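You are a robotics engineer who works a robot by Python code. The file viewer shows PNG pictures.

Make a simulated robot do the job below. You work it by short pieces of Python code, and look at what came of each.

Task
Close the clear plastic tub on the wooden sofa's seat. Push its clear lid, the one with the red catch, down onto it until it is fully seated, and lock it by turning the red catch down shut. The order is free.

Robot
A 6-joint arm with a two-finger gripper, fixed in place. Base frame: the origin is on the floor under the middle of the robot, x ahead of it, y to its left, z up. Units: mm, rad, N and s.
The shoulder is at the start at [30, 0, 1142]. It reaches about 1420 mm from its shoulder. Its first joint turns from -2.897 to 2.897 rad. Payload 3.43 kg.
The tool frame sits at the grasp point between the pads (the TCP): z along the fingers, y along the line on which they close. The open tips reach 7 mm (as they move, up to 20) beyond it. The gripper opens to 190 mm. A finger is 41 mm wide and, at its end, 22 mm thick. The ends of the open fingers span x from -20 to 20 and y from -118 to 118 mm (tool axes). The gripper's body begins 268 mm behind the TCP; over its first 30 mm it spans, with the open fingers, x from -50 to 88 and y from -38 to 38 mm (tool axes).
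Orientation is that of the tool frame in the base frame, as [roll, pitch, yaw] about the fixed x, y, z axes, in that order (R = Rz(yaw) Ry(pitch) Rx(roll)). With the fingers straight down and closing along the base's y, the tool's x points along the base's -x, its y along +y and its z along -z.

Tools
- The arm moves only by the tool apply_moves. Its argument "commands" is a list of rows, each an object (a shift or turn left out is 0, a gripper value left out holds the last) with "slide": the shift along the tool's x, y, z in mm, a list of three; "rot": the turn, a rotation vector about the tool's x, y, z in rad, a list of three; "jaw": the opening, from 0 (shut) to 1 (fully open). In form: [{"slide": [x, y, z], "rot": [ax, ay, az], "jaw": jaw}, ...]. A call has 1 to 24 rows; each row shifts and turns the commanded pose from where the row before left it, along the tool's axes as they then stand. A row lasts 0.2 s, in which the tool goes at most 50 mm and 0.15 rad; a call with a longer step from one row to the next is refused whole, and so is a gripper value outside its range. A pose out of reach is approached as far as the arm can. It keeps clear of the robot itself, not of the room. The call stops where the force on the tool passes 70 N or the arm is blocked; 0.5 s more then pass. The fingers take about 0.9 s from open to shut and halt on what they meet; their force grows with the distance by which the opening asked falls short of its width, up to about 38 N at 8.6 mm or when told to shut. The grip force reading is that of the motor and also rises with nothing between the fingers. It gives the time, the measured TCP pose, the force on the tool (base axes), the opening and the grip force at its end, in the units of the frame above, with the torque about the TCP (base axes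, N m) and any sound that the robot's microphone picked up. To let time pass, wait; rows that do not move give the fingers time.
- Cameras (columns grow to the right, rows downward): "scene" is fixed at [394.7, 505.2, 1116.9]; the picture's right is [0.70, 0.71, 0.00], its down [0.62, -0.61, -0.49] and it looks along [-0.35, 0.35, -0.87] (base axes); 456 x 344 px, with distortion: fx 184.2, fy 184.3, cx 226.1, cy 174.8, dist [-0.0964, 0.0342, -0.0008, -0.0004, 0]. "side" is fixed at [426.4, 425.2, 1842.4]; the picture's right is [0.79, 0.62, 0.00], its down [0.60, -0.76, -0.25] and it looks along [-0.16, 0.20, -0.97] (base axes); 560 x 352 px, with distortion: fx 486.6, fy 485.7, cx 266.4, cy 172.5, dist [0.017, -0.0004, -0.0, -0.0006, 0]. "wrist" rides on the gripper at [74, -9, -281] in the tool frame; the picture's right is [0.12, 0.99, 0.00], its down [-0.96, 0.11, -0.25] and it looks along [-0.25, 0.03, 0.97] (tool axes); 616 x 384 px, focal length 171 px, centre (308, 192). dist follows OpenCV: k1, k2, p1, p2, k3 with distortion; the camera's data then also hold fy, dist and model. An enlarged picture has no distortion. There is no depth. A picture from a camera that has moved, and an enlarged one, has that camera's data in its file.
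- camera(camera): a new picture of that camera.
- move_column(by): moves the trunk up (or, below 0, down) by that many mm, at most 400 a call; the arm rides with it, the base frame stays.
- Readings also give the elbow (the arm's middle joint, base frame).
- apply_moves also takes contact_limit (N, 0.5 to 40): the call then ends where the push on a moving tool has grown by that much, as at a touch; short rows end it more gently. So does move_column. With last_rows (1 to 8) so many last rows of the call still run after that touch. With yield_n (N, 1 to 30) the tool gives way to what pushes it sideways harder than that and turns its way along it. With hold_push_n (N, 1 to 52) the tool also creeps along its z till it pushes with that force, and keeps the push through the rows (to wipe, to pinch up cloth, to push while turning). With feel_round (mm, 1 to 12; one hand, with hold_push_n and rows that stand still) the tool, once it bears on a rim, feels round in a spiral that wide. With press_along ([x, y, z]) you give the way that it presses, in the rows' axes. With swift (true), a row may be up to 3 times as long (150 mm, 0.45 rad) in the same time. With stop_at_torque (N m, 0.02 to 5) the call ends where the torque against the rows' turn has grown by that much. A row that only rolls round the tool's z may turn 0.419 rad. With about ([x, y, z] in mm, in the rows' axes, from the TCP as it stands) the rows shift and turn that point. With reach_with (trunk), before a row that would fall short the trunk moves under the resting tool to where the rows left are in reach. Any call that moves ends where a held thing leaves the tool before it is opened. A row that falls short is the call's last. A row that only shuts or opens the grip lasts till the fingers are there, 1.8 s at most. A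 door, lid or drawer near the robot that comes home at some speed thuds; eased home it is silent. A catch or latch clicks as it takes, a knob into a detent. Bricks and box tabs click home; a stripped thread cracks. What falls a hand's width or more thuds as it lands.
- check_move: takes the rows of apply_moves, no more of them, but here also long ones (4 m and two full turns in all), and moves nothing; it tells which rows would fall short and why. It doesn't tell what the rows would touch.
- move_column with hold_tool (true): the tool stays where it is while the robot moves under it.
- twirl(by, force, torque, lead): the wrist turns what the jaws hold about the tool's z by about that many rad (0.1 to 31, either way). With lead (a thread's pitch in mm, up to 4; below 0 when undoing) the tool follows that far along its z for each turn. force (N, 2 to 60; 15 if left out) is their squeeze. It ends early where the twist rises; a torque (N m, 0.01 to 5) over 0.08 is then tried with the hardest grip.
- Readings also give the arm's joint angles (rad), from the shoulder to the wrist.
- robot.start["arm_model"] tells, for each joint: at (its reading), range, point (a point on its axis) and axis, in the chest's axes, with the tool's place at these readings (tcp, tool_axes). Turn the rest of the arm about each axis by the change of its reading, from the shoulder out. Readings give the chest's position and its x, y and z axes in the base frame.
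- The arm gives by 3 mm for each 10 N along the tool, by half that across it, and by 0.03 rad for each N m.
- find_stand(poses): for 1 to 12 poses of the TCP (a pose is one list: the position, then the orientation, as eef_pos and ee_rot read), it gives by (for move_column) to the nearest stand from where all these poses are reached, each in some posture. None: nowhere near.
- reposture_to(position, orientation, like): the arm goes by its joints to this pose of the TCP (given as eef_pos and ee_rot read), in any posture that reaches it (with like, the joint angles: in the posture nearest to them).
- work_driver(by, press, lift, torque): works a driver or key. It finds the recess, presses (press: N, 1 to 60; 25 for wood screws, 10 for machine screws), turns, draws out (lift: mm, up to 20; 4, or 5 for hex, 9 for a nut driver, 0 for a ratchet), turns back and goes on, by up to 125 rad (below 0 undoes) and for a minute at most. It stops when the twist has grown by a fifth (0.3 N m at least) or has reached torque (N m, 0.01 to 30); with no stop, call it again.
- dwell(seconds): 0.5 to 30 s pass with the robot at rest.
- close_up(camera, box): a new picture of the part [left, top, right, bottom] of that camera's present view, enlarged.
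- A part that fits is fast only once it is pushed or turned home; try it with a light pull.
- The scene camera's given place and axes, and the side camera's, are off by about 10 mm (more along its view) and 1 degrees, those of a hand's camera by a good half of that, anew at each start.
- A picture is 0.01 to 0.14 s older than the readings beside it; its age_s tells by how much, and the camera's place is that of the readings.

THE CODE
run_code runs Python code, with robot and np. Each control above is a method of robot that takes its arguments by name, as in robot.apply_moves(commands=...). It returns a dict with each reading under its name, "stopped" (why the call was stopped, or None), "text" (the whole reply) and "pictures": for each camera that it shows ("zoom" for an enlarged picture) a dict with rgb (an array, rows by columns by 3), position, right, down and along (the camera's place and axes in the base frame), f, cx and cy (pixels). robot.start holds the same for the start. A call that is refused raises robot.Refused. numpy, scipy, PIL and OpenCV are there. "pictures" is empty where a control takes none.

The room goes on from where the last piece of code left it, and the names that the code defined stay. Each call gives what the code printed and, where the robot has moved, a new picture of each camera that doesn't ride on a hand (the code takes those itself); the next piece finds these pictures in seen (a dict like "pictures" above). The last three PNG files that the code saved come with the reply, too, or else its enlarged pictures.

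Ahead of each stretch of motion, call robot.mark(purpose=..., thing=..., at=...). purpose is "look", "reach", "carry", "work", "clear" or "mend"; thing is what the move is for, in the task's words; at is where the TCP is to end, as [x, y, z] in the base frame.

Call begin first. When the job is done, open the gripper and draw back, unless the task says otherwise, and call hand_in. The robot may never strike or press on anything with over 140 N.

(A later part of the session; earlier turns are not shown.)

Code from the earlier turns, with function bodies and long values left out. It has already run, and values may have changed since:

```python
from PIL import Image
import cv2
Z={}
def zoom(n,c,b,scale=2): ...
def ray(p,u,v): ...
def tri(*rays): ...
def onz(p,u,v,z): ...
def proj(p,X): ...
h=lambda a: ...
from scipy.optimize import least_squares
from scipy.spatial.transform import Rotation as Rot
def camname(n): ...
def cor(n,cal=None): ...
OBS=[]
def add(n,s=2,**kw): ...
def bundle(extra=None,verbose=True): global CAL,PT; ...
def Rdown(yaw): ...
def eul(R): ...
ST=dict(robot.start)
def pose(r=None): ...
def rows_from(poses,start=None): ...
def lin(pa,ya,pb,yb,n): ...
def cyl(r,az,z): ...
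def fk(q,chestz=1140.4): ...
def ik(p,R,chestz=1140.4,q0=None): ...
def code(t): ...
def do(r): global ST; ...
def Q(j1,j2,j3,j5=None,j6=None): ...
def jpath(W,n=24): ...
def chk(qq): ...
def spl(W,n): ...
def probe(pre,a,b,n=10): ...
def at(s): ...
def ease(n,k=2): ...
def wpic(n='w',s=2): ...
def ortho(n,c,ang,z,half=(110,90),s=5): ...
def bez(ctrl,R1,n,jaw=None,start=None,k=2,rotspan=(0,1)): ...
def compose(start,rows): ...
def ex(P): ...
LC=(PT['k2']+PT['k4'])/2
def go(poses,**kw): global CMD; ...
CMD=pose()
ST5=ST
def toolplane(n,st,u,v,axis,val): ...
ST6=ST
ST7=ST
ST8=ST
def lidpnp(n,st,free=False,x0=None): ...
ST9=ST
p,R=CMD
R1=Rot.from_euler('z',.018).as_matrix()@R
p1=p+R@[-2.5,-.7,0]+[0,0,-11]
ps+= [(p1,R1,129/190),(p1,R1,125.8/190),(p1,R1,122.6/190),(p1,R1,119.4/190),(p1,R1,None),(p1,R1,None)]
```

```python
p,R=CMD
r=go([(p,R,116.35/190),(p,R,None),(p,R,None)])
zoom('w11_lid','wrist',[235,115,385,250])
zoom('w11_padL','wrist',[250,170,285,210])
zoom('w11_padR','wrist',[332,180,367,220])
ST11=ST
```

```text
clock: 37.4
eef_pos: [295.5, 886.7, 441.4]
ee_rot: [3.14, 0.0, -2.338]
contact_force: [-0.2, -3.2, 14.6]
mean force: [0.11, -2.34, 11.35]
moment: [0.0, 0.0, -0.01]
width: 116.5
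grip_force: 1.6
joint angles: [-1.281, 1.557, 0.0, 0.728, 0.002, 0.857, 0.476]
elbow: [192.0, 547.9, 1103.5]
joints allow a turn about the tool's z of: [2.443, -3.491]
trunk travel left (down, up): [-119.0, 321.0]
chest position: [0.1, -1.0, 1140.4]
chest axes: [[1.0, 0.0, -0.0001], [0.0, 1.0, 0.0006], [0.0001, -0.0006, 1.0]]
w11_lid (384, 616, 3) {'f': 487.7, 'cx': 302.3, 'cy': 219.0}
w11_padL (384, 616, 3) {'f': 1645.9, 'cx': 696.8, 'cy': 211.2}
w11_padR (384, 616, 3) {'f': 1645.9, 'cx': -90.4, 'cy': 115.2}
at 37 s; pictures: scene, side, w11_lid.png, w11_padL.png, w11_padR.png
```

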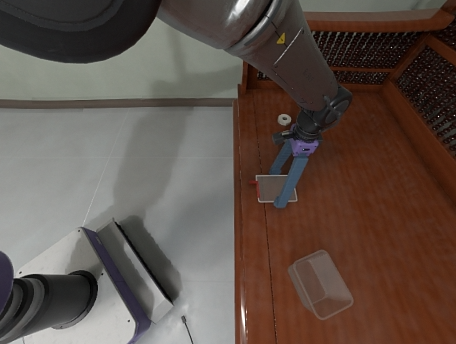

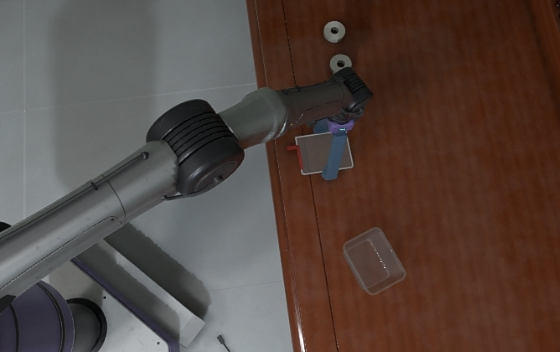

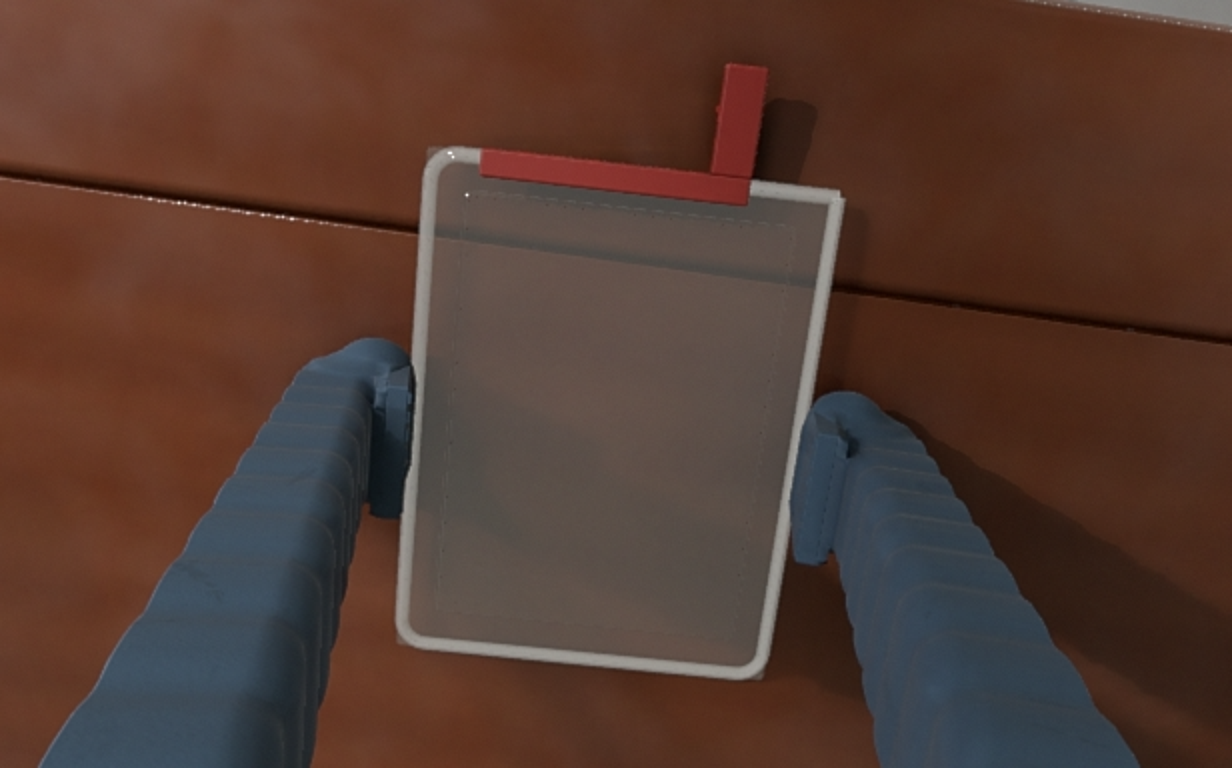

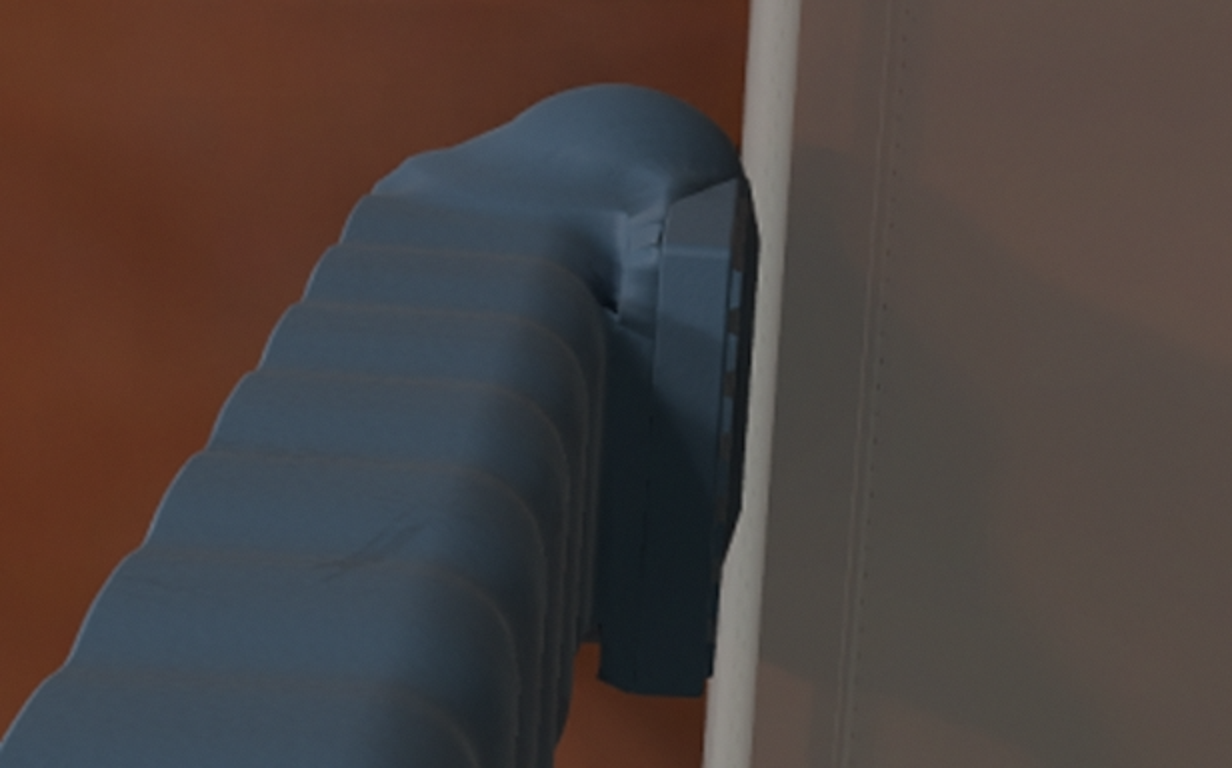

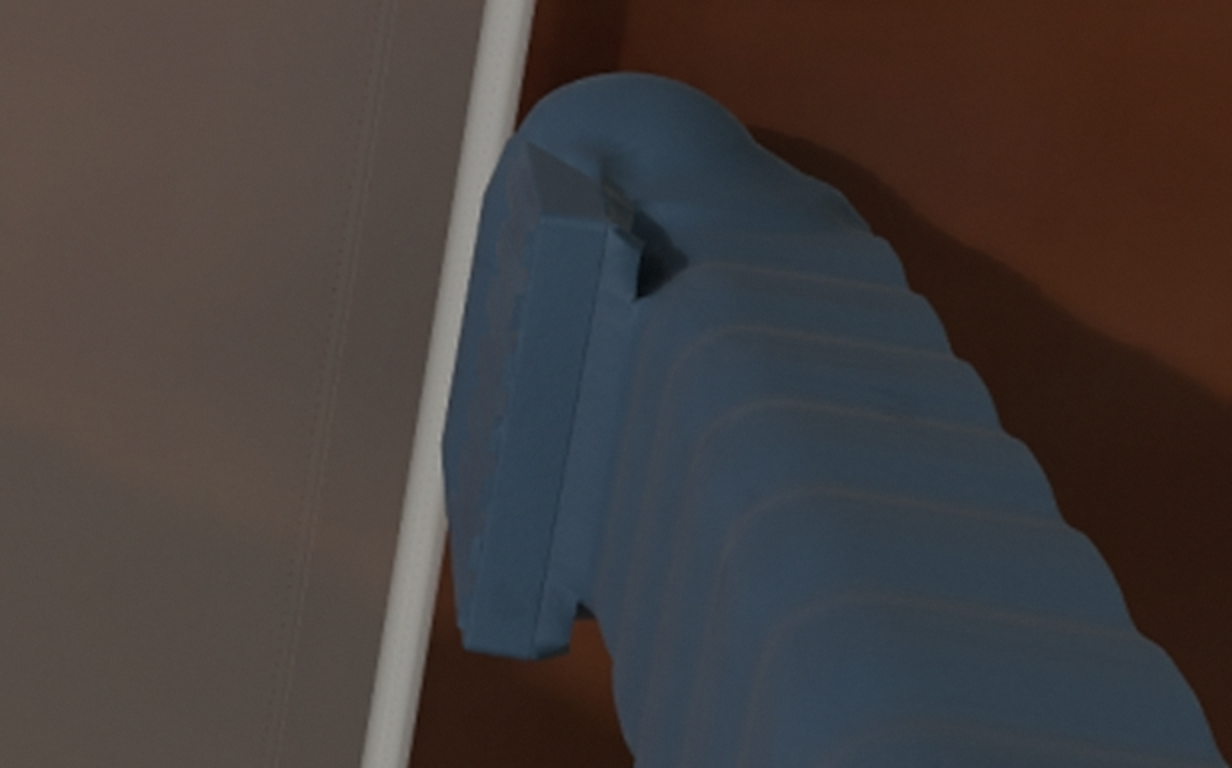

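```python
p,R=CMD
R1=R@Rot.from_rotvec([0,-.07,0]).as_matrix()
p1=p+R@[-7,0,0]+[0,0,1.0]
ps=[(p+[0,0,4],R,None),(p+[0,0,7.5],R,None),(p+[0,0,7.5],R,127/190)]
ps+=bez([p1+[0,0,6],p1],R1,4,start=(p+[0,0,7.5],R),k=1,rotspan=(0,.7))
ps+=[(p1,R1,123/190),(p1,R1,119.4/190),(p1,R1,116.2/190),(p1,R1,None),(p1,R1,None)]
r=go(ps)
zoom('w12_lid','wrist',[235,115,385,250])
zoom('w12_padL','wrist',[250,170,285,210])
zoom('c12_lid','scene',[240,155,310,215])
ST12=ST
```

```text
clock: 41.0
eef_pos: [297.2, 892.1, 437.5]
ee_rot: [3.139, 0.067, -2.335]
contact_force: [0.5, -0.2, 3.4]
mean force: [0.07, -0.1, 3.02]
moment: [-0.02, 0.07, 0.0]
width: 119.0
grip_force: 7.0
joint angles: [-1.293, 1.52, 0.0, 0.836, -0.044, 0.728, 0.518]
elbow: [188.6, 549.9, 1127.2]
joints allow a turn about the tool's z of: [2.443, -3.491]
trunk travel left (down, up): [-119.0, 321.0]
chest position: [0.4, -0.5, 1140.1]
chest axes: [[1.0, 0.0, -0.0003], [0.0, 1.0, 0.0], [0.0003, 0.0, 1.0]]
w12_lid (384, 616, 3) {'f': 487.7, 'cx': 302.3, 'cy': 219.0}
w12_padL (384, 616, 3) {'f': 1645.9, 'cx': 696.8, 'cy': 211.2}
c12_lid (347, 456, 3) {'f': 1041.2, 'cx': -54.4, 'cy': 114.1}
at 41 s; pictures: scene, side, w12_lid.png, w12_padL.png, c12_lid.png
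```

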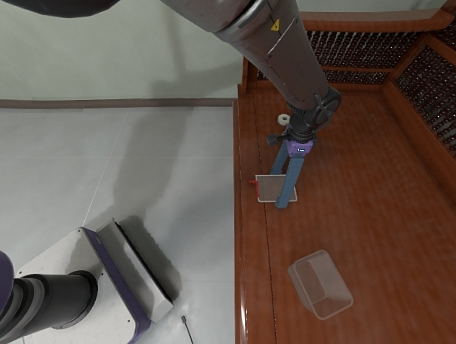

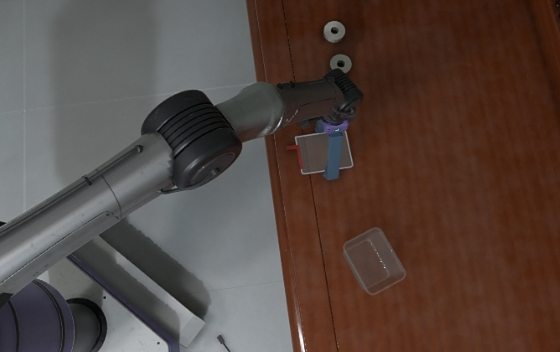

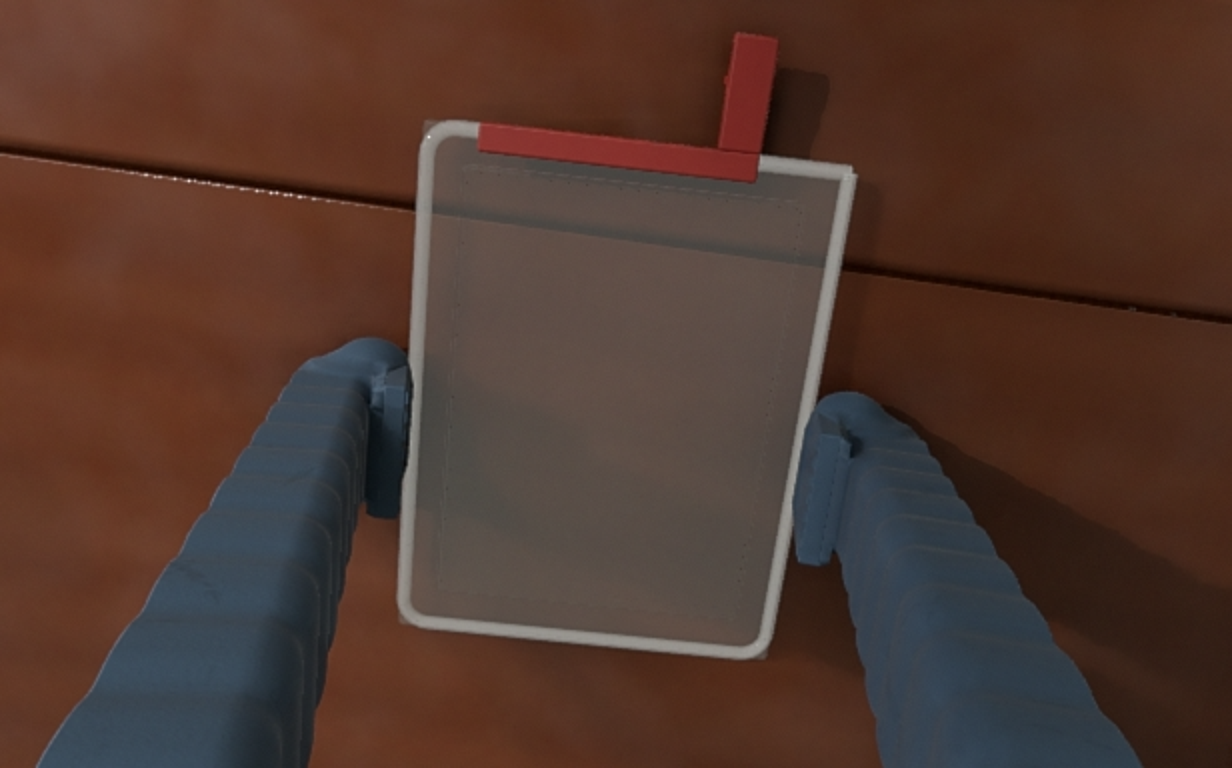

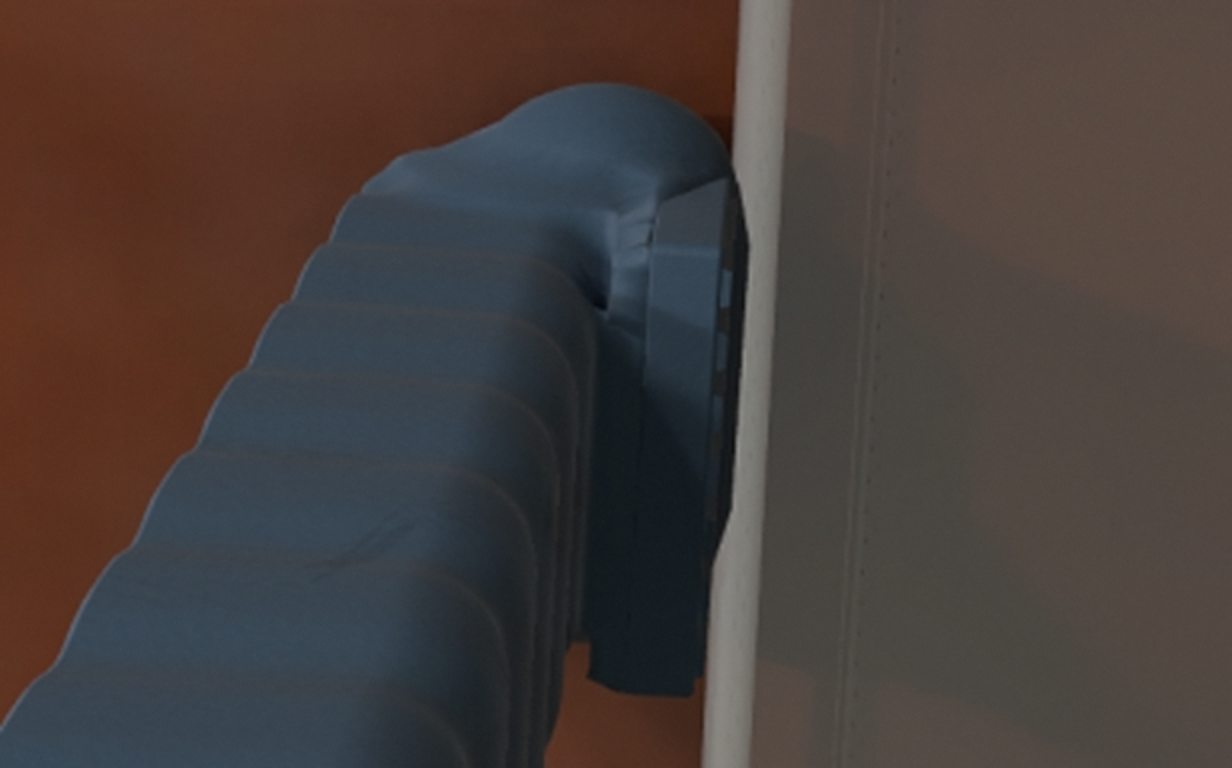

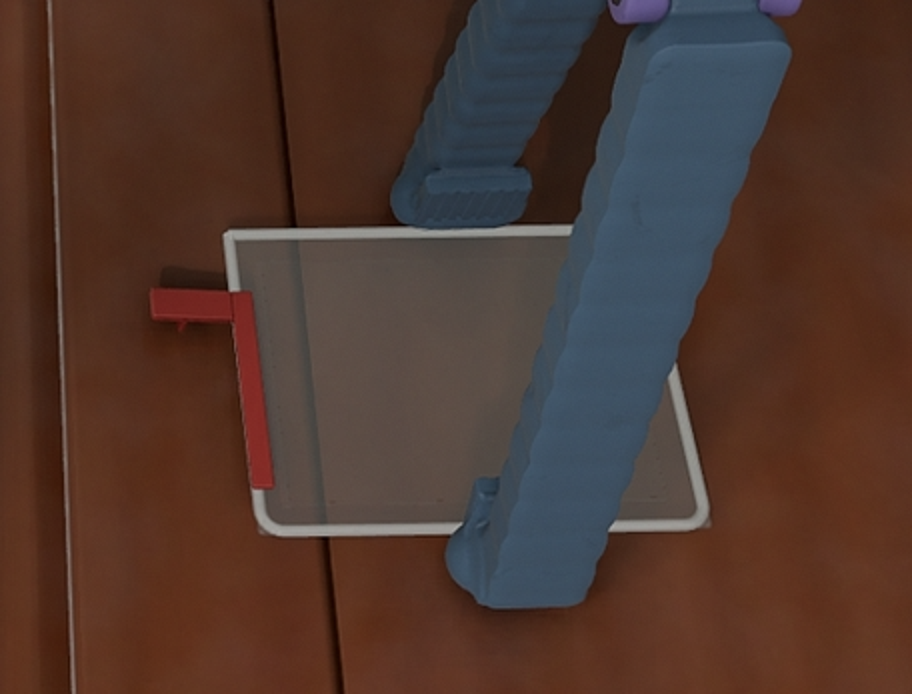

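```python
add('w12_lid',fa=(778,38),fb=(735,34),a1=(760,154),a2=(755,183),b1=(481,124),b2=(479,151),k2=(766,659),k3=(399,625),k4=(424,121))
lidpnp('w12_lid',ST12,True)
robot.mark(purpose='carry',thing='clear lid',at=[589,689,540])
p,R=CMD
r=go([(p,R,113.1/190),(p+[0,0,4],R,None),(p+[0,0,12],R,None),(p+[0,0,18],R,None)])
zoom('w13_lid','wrist',[235,115,385,250])
zoom('c13_lid','scene',[240,150,310,210])
ST13=ST
```

```text
w12_lid lid [291.8 888.3 428.8] rot [-0.005, -0.0078, 0.0283] in tool [7.  1.3 8.2] [0.0114, 0.0651, -0.007] rms 0.4
   edge 1 [247.6 930.1 428.3] [ 7.5 62.1  8.9]
   edge -1 [336.  846.6 429.4] [  6.6 -59.5   7.6]
clock: 42.6
eef_pos: [298.7, 892.0, 453.7]
ee_rot: [3.14, 0.072, -2.337]
contact_force: [-0.3, -0.2, 0.8]
moment: [-0.03, 0.0, 0.02]
width: 112.0
grip_force: 0.0
joint angles: [-1.293, 1.485, 0.0, 0.883, -0.051, 0.709, 0.524]
elbow: [187.1, 549.1, 1143.4]
joints allow a turn about the tool's z of: [2.443, -3.491]
trunk travel left (down, up): [-119.0, 321.0]
chest position: [0.5, -0.4, 1140.1]
chest axes: [[1.0, 0.0, -0.0004], [0.0, 1.0, -0.0002], [0.0004, 0.0002, 1.0]]
stopped in row 4: the held thing left the tool; the commanded pose is now the measured one
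w13_lid (384, 616, 3) {'f': 487.7, 'cx': 302.3, 'cy': 219.0}
c13_lid (347, 456, 3) {'f': 1042.6, 'cx': -54.6, 'cy': 142.8}
at 43 s; pictures: scene, side, w13_lid.png, c13_lid.png
```

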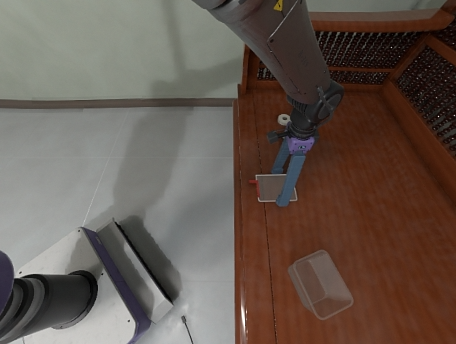

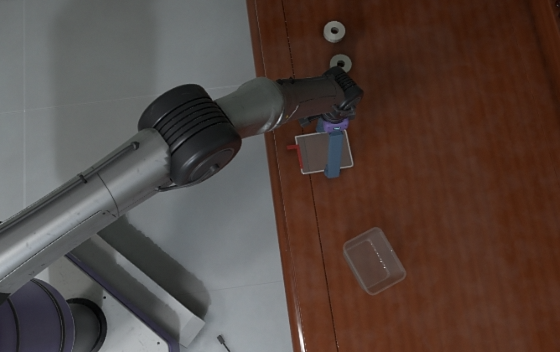

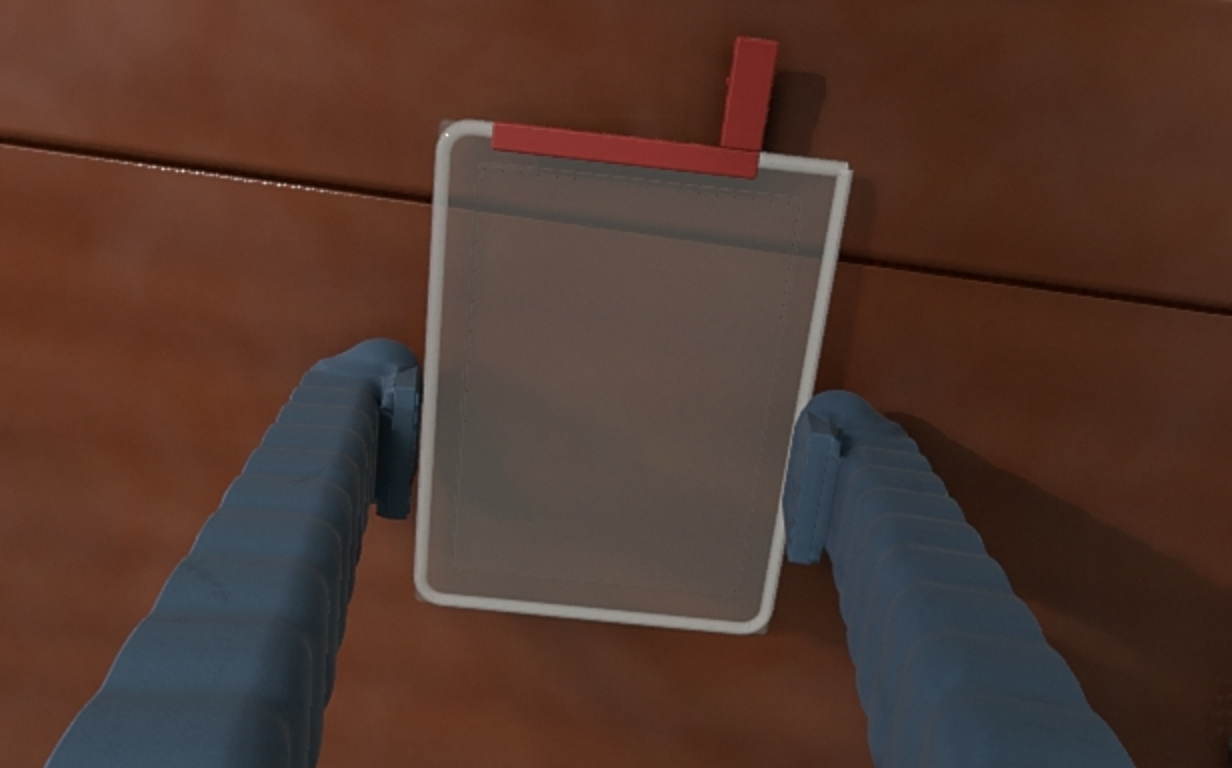

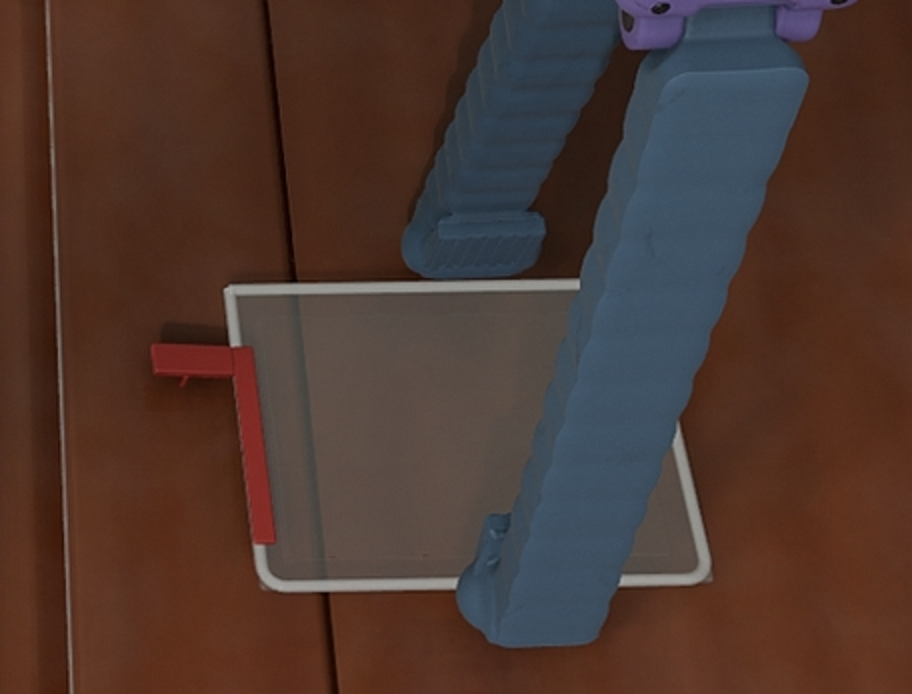

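```python
add('w13_lid',fa=(778,42),fb=(737,38),a1=(761,151),a2=(756,179),b1=(495,124),b2=(493,150),k2=(767,634),k3=(415,601),k4=(440,121))
c,Rl=lidpnp('w13_lid',ST13)
robot.mark(purpose='mend',thing='clear lid',at=[296,891,438])
p,R=CMD
R1=Rl@Rot.from_rotvec([0,-.2,0]).as_matrix()
p1=c+Rl@[-4.5,0,0]; p1[2]=437.7
ps=[(p,R,128/190)]
ps=bez([p1+[0,0,12],p1],R1,6,start=(p,R),k=1,rotspan=(0,.6))
ps=[(a,b,129/190) for a,b,_ in ps]
ps=[(p,R,129/190)]+ps+[(p1,R1,123/190),(p1,R1,119.4/190),(p1,R1,116.3/190),(p1,R1,None),(p1,R1,None)]
r=go(ps)
zoom('w14_lid','wrist',[235,110,385,245])
zoom('c14_lid','scene',[240,150,310,210])
ST14=ST
```

```text
w13_lid lid [291.3 888.6 430.8] rot [-0.0001, 0.0, 0.0289] in tool [ 9.1  2.9 22.3] [0.0013, 0.072, -0.0093] rms 0.44
   edge 1 [247.1 930.4 430.8] [ 9.7 63.7 22.4]
   edge -1 [335.5 846.9 430.8] [  8.6 -57.9  22.2]
clock: 46.0
eef_pos: [293.0, 894.4, 437.5]
ee_rot: [-3.142, 0.199, -2.326]
contact_force: [-1.6, -1.9, 2.8]
mean force: [-0.7, -0.78, 3.14]
moment: [-0.05, 0.06, -0.04]
width: 122.0
grip_force: 17.6
joint angles: [-1.326, 1.443, 0.0, 1.073, -0.22, 0.461, 0.7]
elbow: [165.8, 554.5, 1170.5]
joints allow a turn about the tool's z of: [2.269, -3.665]
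trunk travel left (down, up): [-119.0, 321.0]
chest position: [0.3, -0.5, 1140.1]
chest axes: [[1.0, 0.0, -0.0003], [0.0, 1.0, 0.0], [0.0003, 0.0, 1.0]]
w14_lid (384, 616, 3) {'f': 487.7, 'cx': 302.3, 'cy': 233.2}
c14_lid (347, 456, 3) {'f': 1042.6, 'cx': -54.6, 'cy': 142.8}
at 46 s; pictures: scene, side, w14_lid.png, c14_lid.png
```

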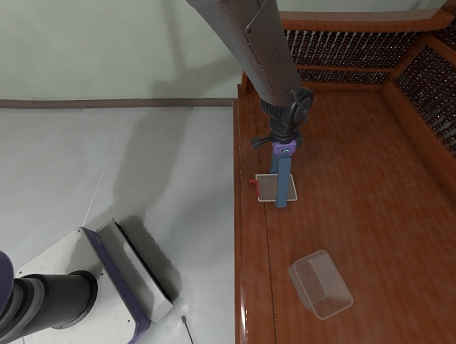

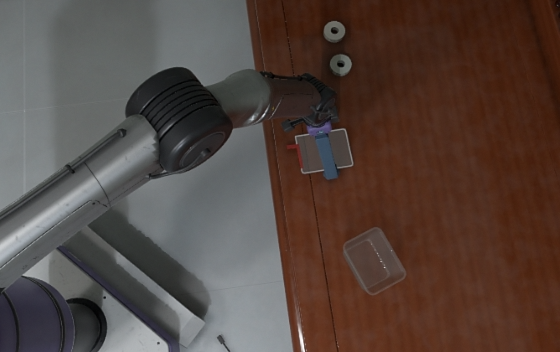

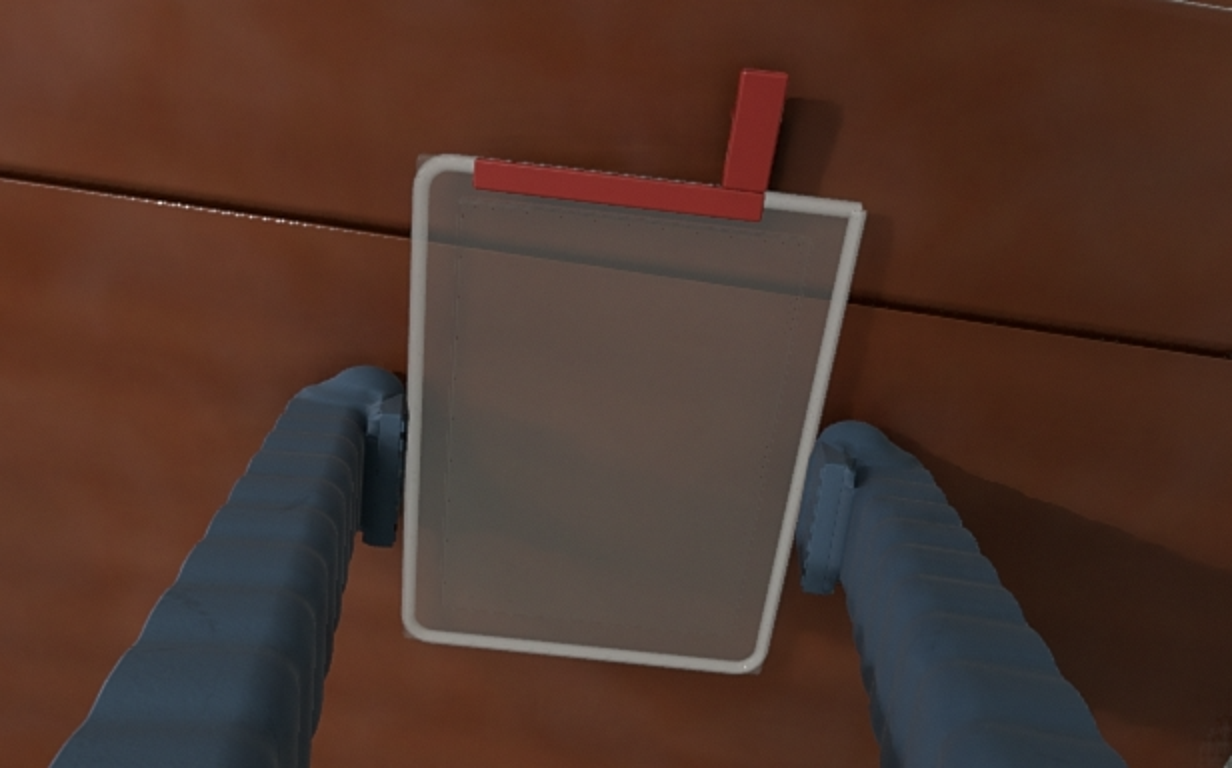

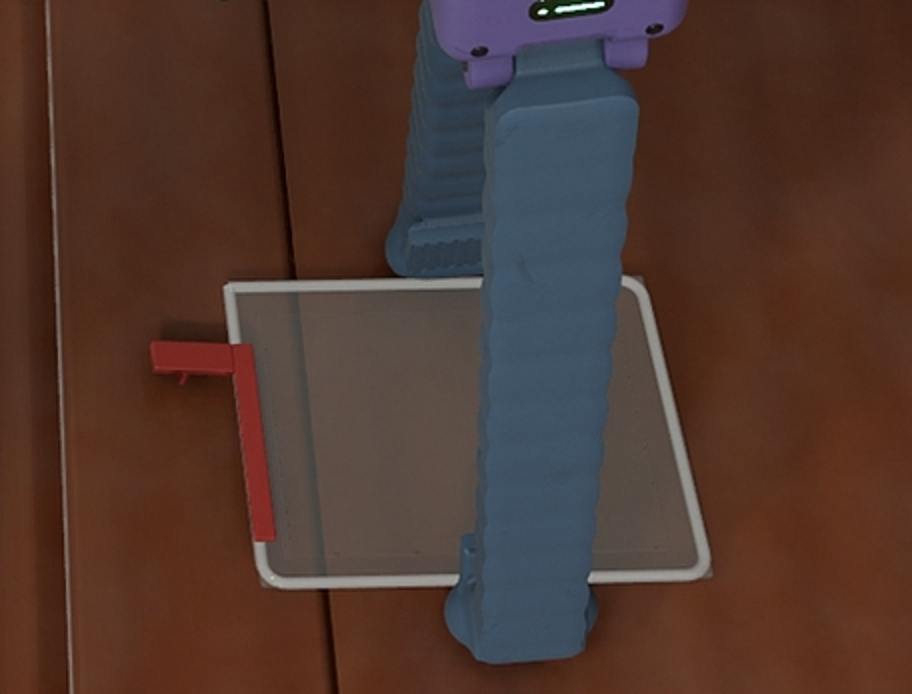

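```python
add('w14_lid',fa=(788,74),fb=(742,70),a1=(766,191),a2=(761,221),b1=(477,160),b2=(475,188),k2=(760,675),k3=(403,638),k4=(418,155))
lidpnp('w14_lid',ST14,True)
robot.mark(purpose='carry',thing='clear lid',at=[589,689,540])
p,R=CMD
r=go([(p+[0,0,z],R,None) for z in (1.5,4,7,11,15,18)])
zoom('w15_lid','wrist',[235,110,385,245])
zoom('c15_lid','scene',[240,150,310,210])
ST15=ST
```

```text
w14_lid lid [290.5 889.8 429.6] rot [0.0017, -0.009, 0.0329] in tool [ 6.5 -1.3  6.7] [0.0054, 0.1915, -0.0028] rms 0.48
   edge 1 [246.2 931.4 429.3] [ 6.7 59.5  7.1]
   edge -1 [334.9 848.3 429.9] [  6.3 -62.1   6.4]
clock: 47.5
eef_pos: [292.8, 892.7, 454.9]
ee_rot: [-3.142, 0.199, -2.326]
contact_force: [0.3, -1.0, 0.6]
moment: [-0.04, -0.03, 0.01]
width: 122.0
grip_force: 17.1
joint angles: [-1.326, 1.414, 0.0, 1.105, -0.22, 0.457, 0.702]
elbow: [166.0, 552.7, 1189.7]
joints allow a turn about the tool's z of: [2.269, -3.665]
trunk travel left (down, up): [-119.0, 321.0]
chest position: [0.4, -0.4, 1140.1]
chest axes: [[1.0, 0.0, -0.0003], [0.0, 1.0, -0.0002], [0.0003, 0.0002, 1.0]]
w15_lid (384, 616, 3) {'f': 487.7, 'cx': 302.3, 'cy': 233.2}
c15_lid (347, 456, 3) {'f': 1042.6, 'cx': -54.6, 'cy': 142.8}
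at 48 s; pictures: scene, side, w15_lid.png, c15_lid.png
```

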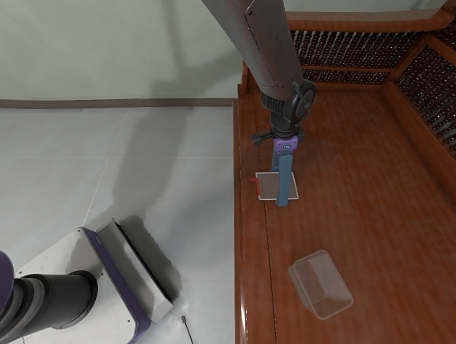

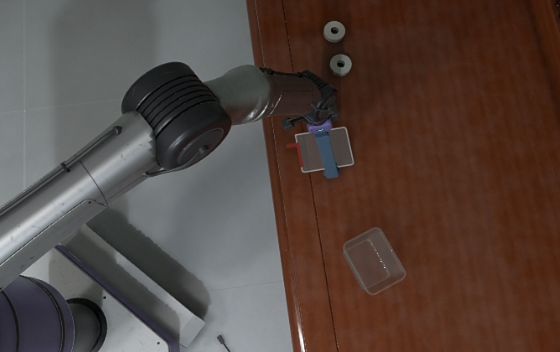

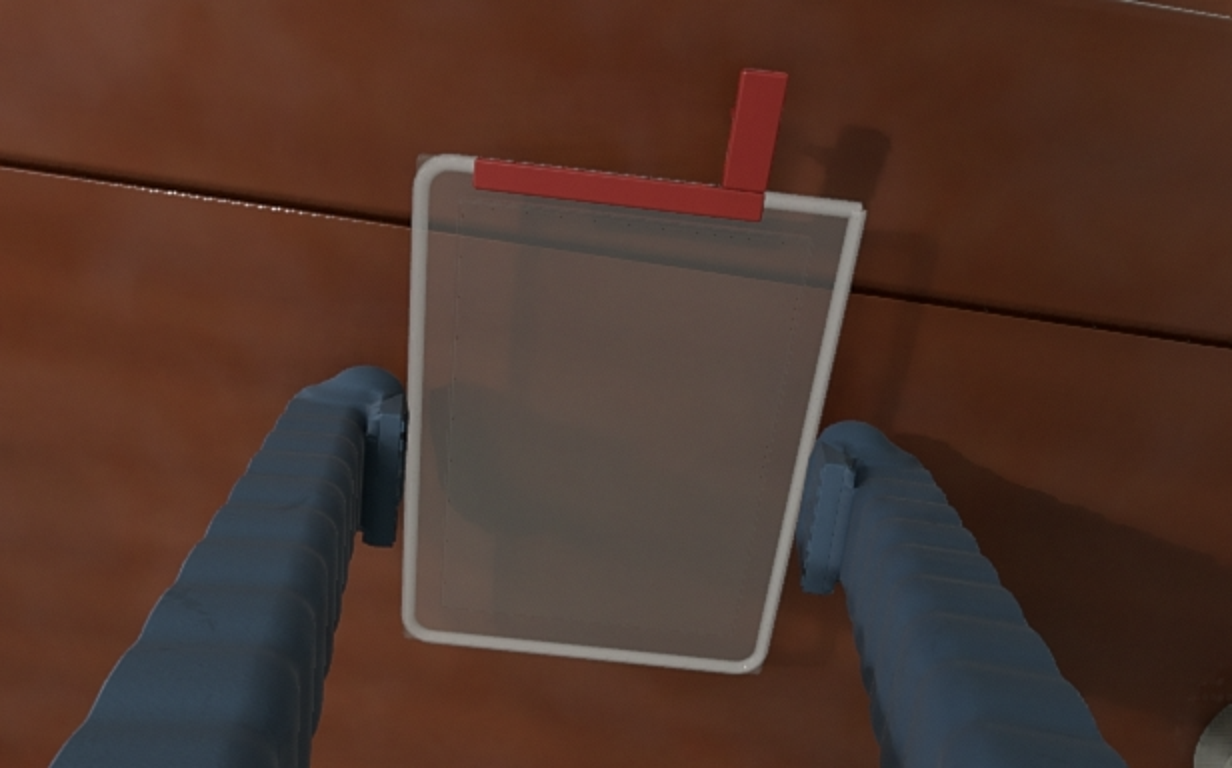

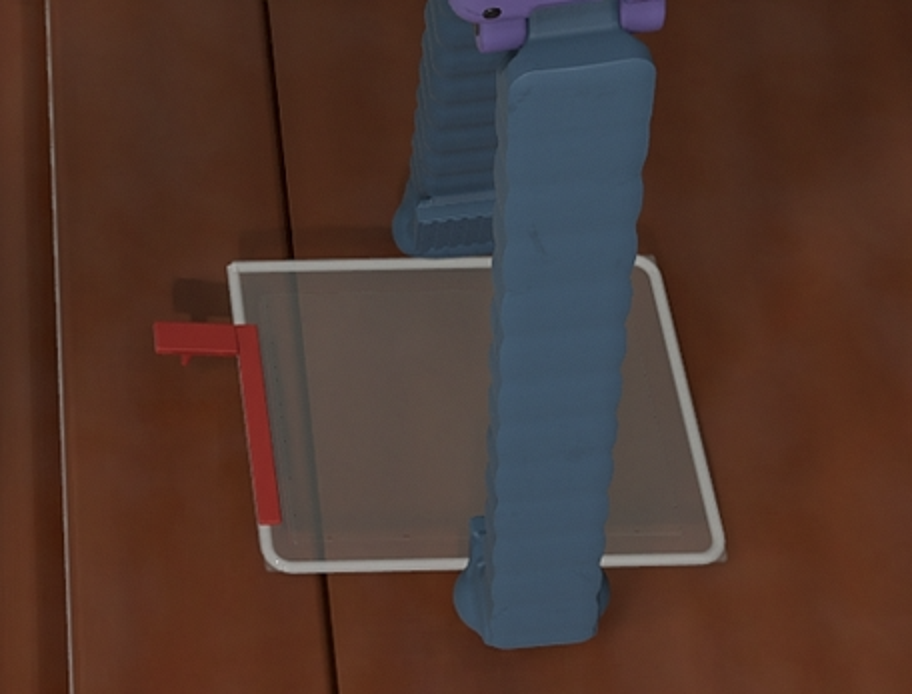

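```python
TC=np.array([585.,690.5]); TY=-.437
p,R=CMD
Rz=Rot.from_euler('z',TY-.817).as_matrix()
R1=Rz@R
off=R1@np.array([6.5,-.3,6.7])
p1=np.r_[TC,556]-off; print(p1)
ps=bez([[p[0]+3,p[1]-2,650],[570,700,680],p1],R1,22,start=CMD,k=4,rotspan=(.08,.88))
print(robot.check_move(commands=rows_from(ps,start=CMD))['text'])
r=go(ps)
zoom('w16_lid','wrist',[235,110,385,245])
zoom('c16_tub','scene',[275,238,370,325])
zoom('s16_tub','side',[325,210,425,305])
ST16=ST
```

```text
[589.7 688.6 563.9]
every row is in reach
clock: 52.4
eef_pos: [590.1, 689.9, 563.0]
ee_rot: [3.138, 0.204, 2.707]
contact_force: [0.1, -0.4, -0.7]
moment: [-0.01, 0.0, 0.02]
width: 122.0
grip_force: 17.2
joint angles: [-0.983, 1.265, 0.0, 1.173, -0.319, 0.693, 1.663]
elbow: [340.2, 463.6, 1269.0]
joints allow a turn about the tool's z of: [1.222, -4.538]
trunk travel left (down, up): [-119.0, 321.0]
chest position: [0.9, -0.4, 1140.1]
chest axes: [[1.0, 0.0, -0.0008], [0.0, 1.0, -0.0002], [0.0008, 0.0002, 1.0]]
w16_lid (384, 616, 3) {'f': 487.7, 'cx': 302.3, 'cy': 233.2}
c16_tub (347, 456, 3) {'f': 656.5, 'cx': -136.7, 'cy': -229.4}
s16_tub (350, 560, 3) {'f': 1792.2, 'cx': -119.6, 'cy': -138.3}
at 52 s; pictures: scene, side, w16_lid.png, c16_tub.png, s16_tub.png
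```

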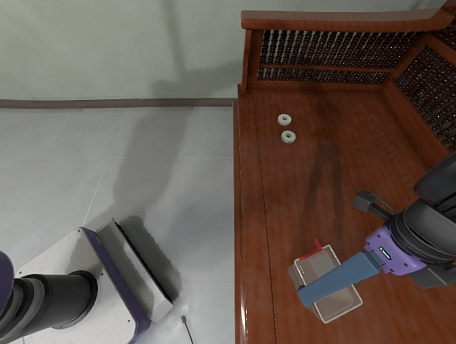

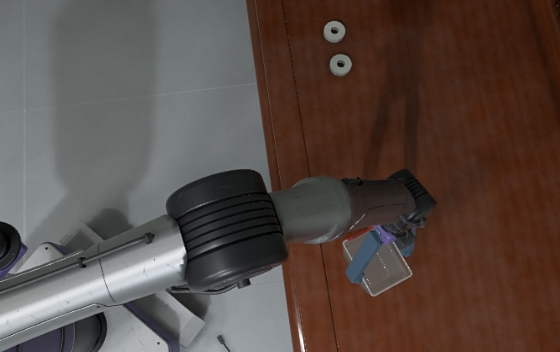

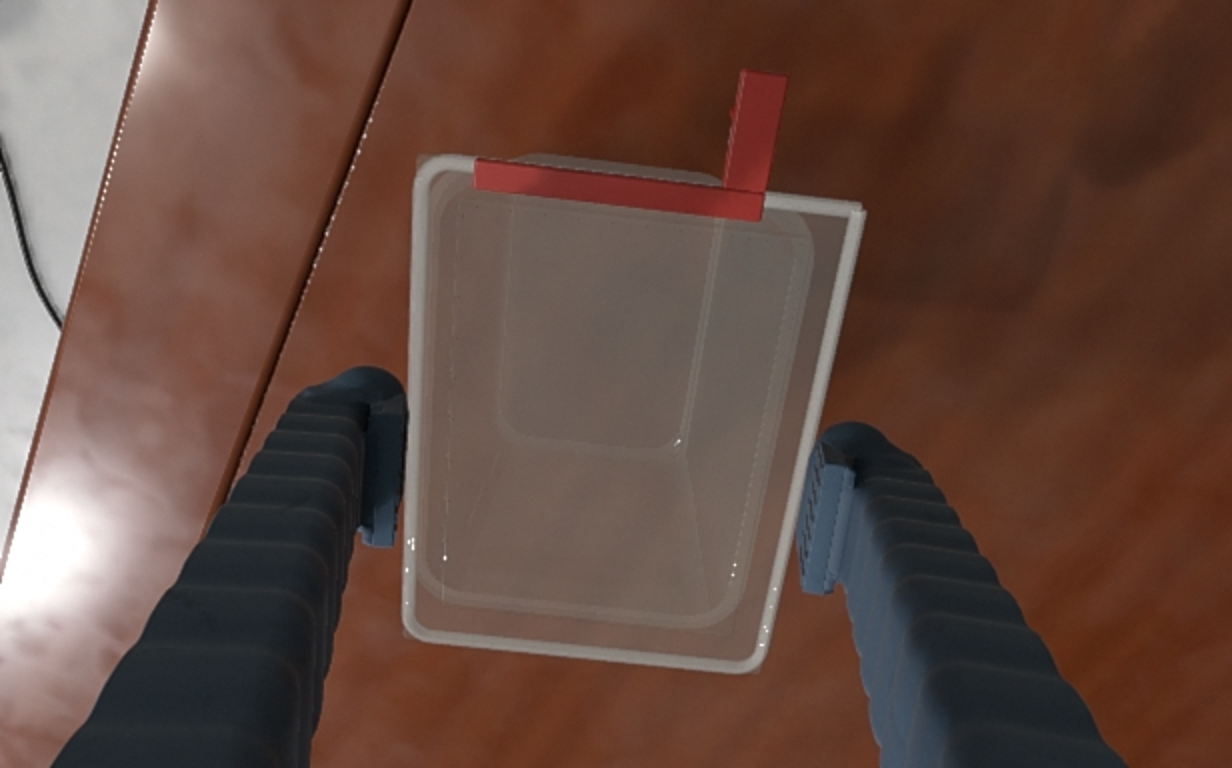

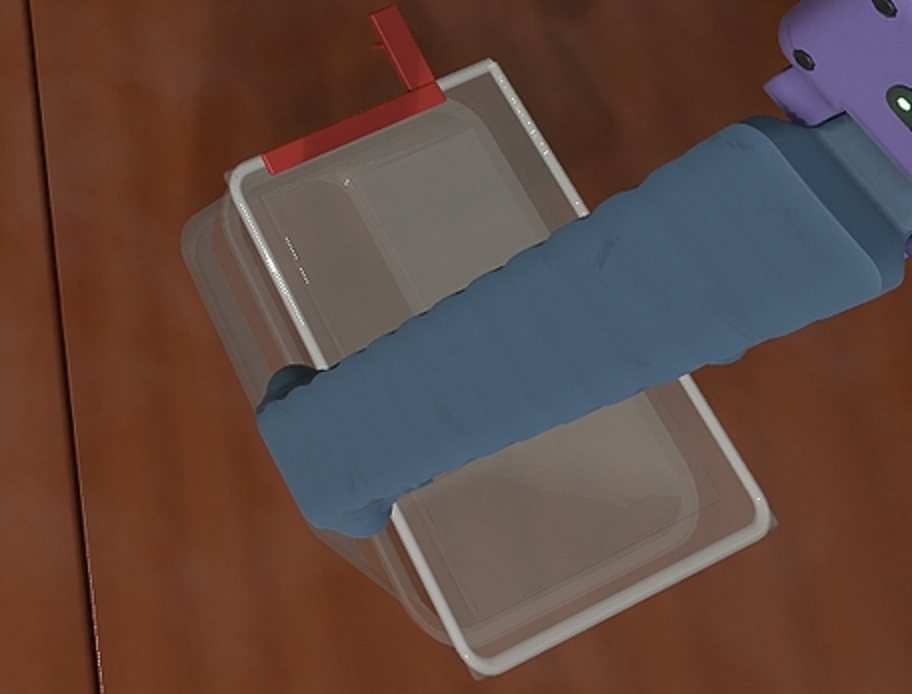

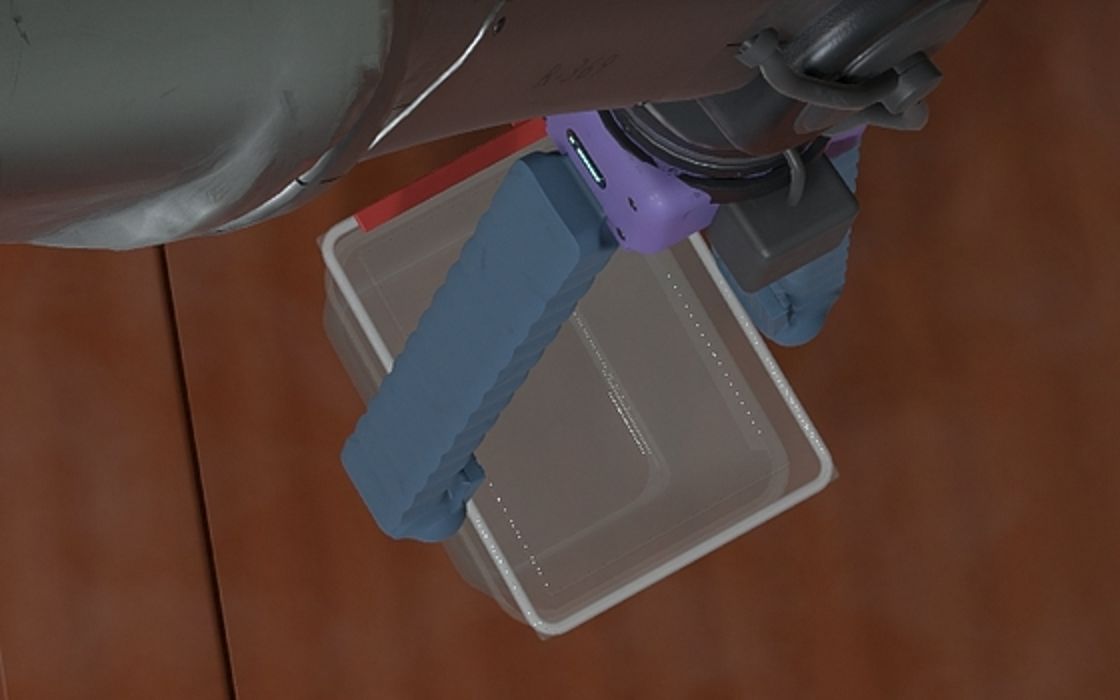

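```python
add('w16_lid',fa=(787,75),fb=(742,71),a1=(766,192),a2=(761,222),b1=(477,160),b2=(475,188),k2=(759,675),k3=(403,638),k4=(418,155))
add('c16_tub',fa=(393,6),fb=(370,14),a1=(437,82),a2=(446,100),b1=(263,157),b2=(271,173),k2=(778,524),k3=(476,682),k4=(223,176))
x0=np.array([295,-196,127,0,0,-1.22])
cw,Rw=lidpnp('w16_lid',ST16,True,x0); cs,Rs=lidpnp('c16_tub',ST16,True,x0)
def enh(im):
    g=im.astype('f4')[...,2]; g=cv2.GaussianBlur(g,(0,0),1.2)
    g=np.clip(128+(g-cv2.GaussianBlur(np.minimum(g,115),(0,0),14))*9,0,255).astype('u1'); return np.dstack([g]*3)
def rr(im,s,half,w,h,col=(255,0,0)):
    cv2.rectangle(im,(int((half[0]-w/2)*s),int((half[1]-h/2)*s)),(int((half[0]+w/2)*s),int((half[1]+h/2)*s)),col,1); return im
Image.fromarray(rr(enh(ortho('w16_lid',TC,TY,532,half=(100,80),s=6)),6,(100,80),154,118)).save('o1.png')
Image.fromarray(rr(enh(ortho('c_tub',TC,TY,532,half=(100,80),s=6)),6,(100,80),154,118)).save('o2.png')
Image.fromarray(rr(enh(ortho('w3_tub',TC,TY,532,half=(100,80),s=6)),6,(100,80),154,118)).save('o3.png')
A=np.array([np.cos(TY),np.sin(TY),0]);B=np.array([-np.sin(TY),np.cos(TY),0])
for c in(cw,cs): print((c[:2]-TC)@A[:2],(c[:2]-TC)@B[:2])
print(Rw[:,2].round(4).tolist(),Rs[:,2].round(4).tolist(),np.arctan2(-Rw[1,0],-Rw[0,0]),np.arctan2(-Rs[1,0],-Rs[0,0]))
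```

```text
w16_lid lid [585.2 691.9 553.6] rot [0.0012, -0.0139, -1.2194] in tool [ 7.1 -0.3  8.2] [0.0047, 0.191, 0.0001] rms 0.48
   edge 1 [610.8 747.  553.5] [ 7.1 60.5  8.5]
   edge -1 [559.6 636.7 553.6] [  7.1 -61.1   7.9]
c16_tub lid [585.9 695.3 550.8] rot [0.0007, 0.0057, -1.2145] in tool [ 8.5  3.1 10.7] [0.0015, 0.2092, -0.0045] rms 0.55
   edge 1 [611.2 750.6 550.9] [ 8.8 63.9 10.8]
   edge -1 [560.5 640.1 550.7] [  8.2 -57.7  10.6]
-0.4142887711326375 1.3024516744156633
-1.276053906336247 4.75524245119103
[0.0113, -0.0065, -0.9999] [-0.004, 0.0036, -1.0] -0.43441784708266207 -0.4295007644359392
at 52 s; pictures: o1.png, o2.png, o3.png
```

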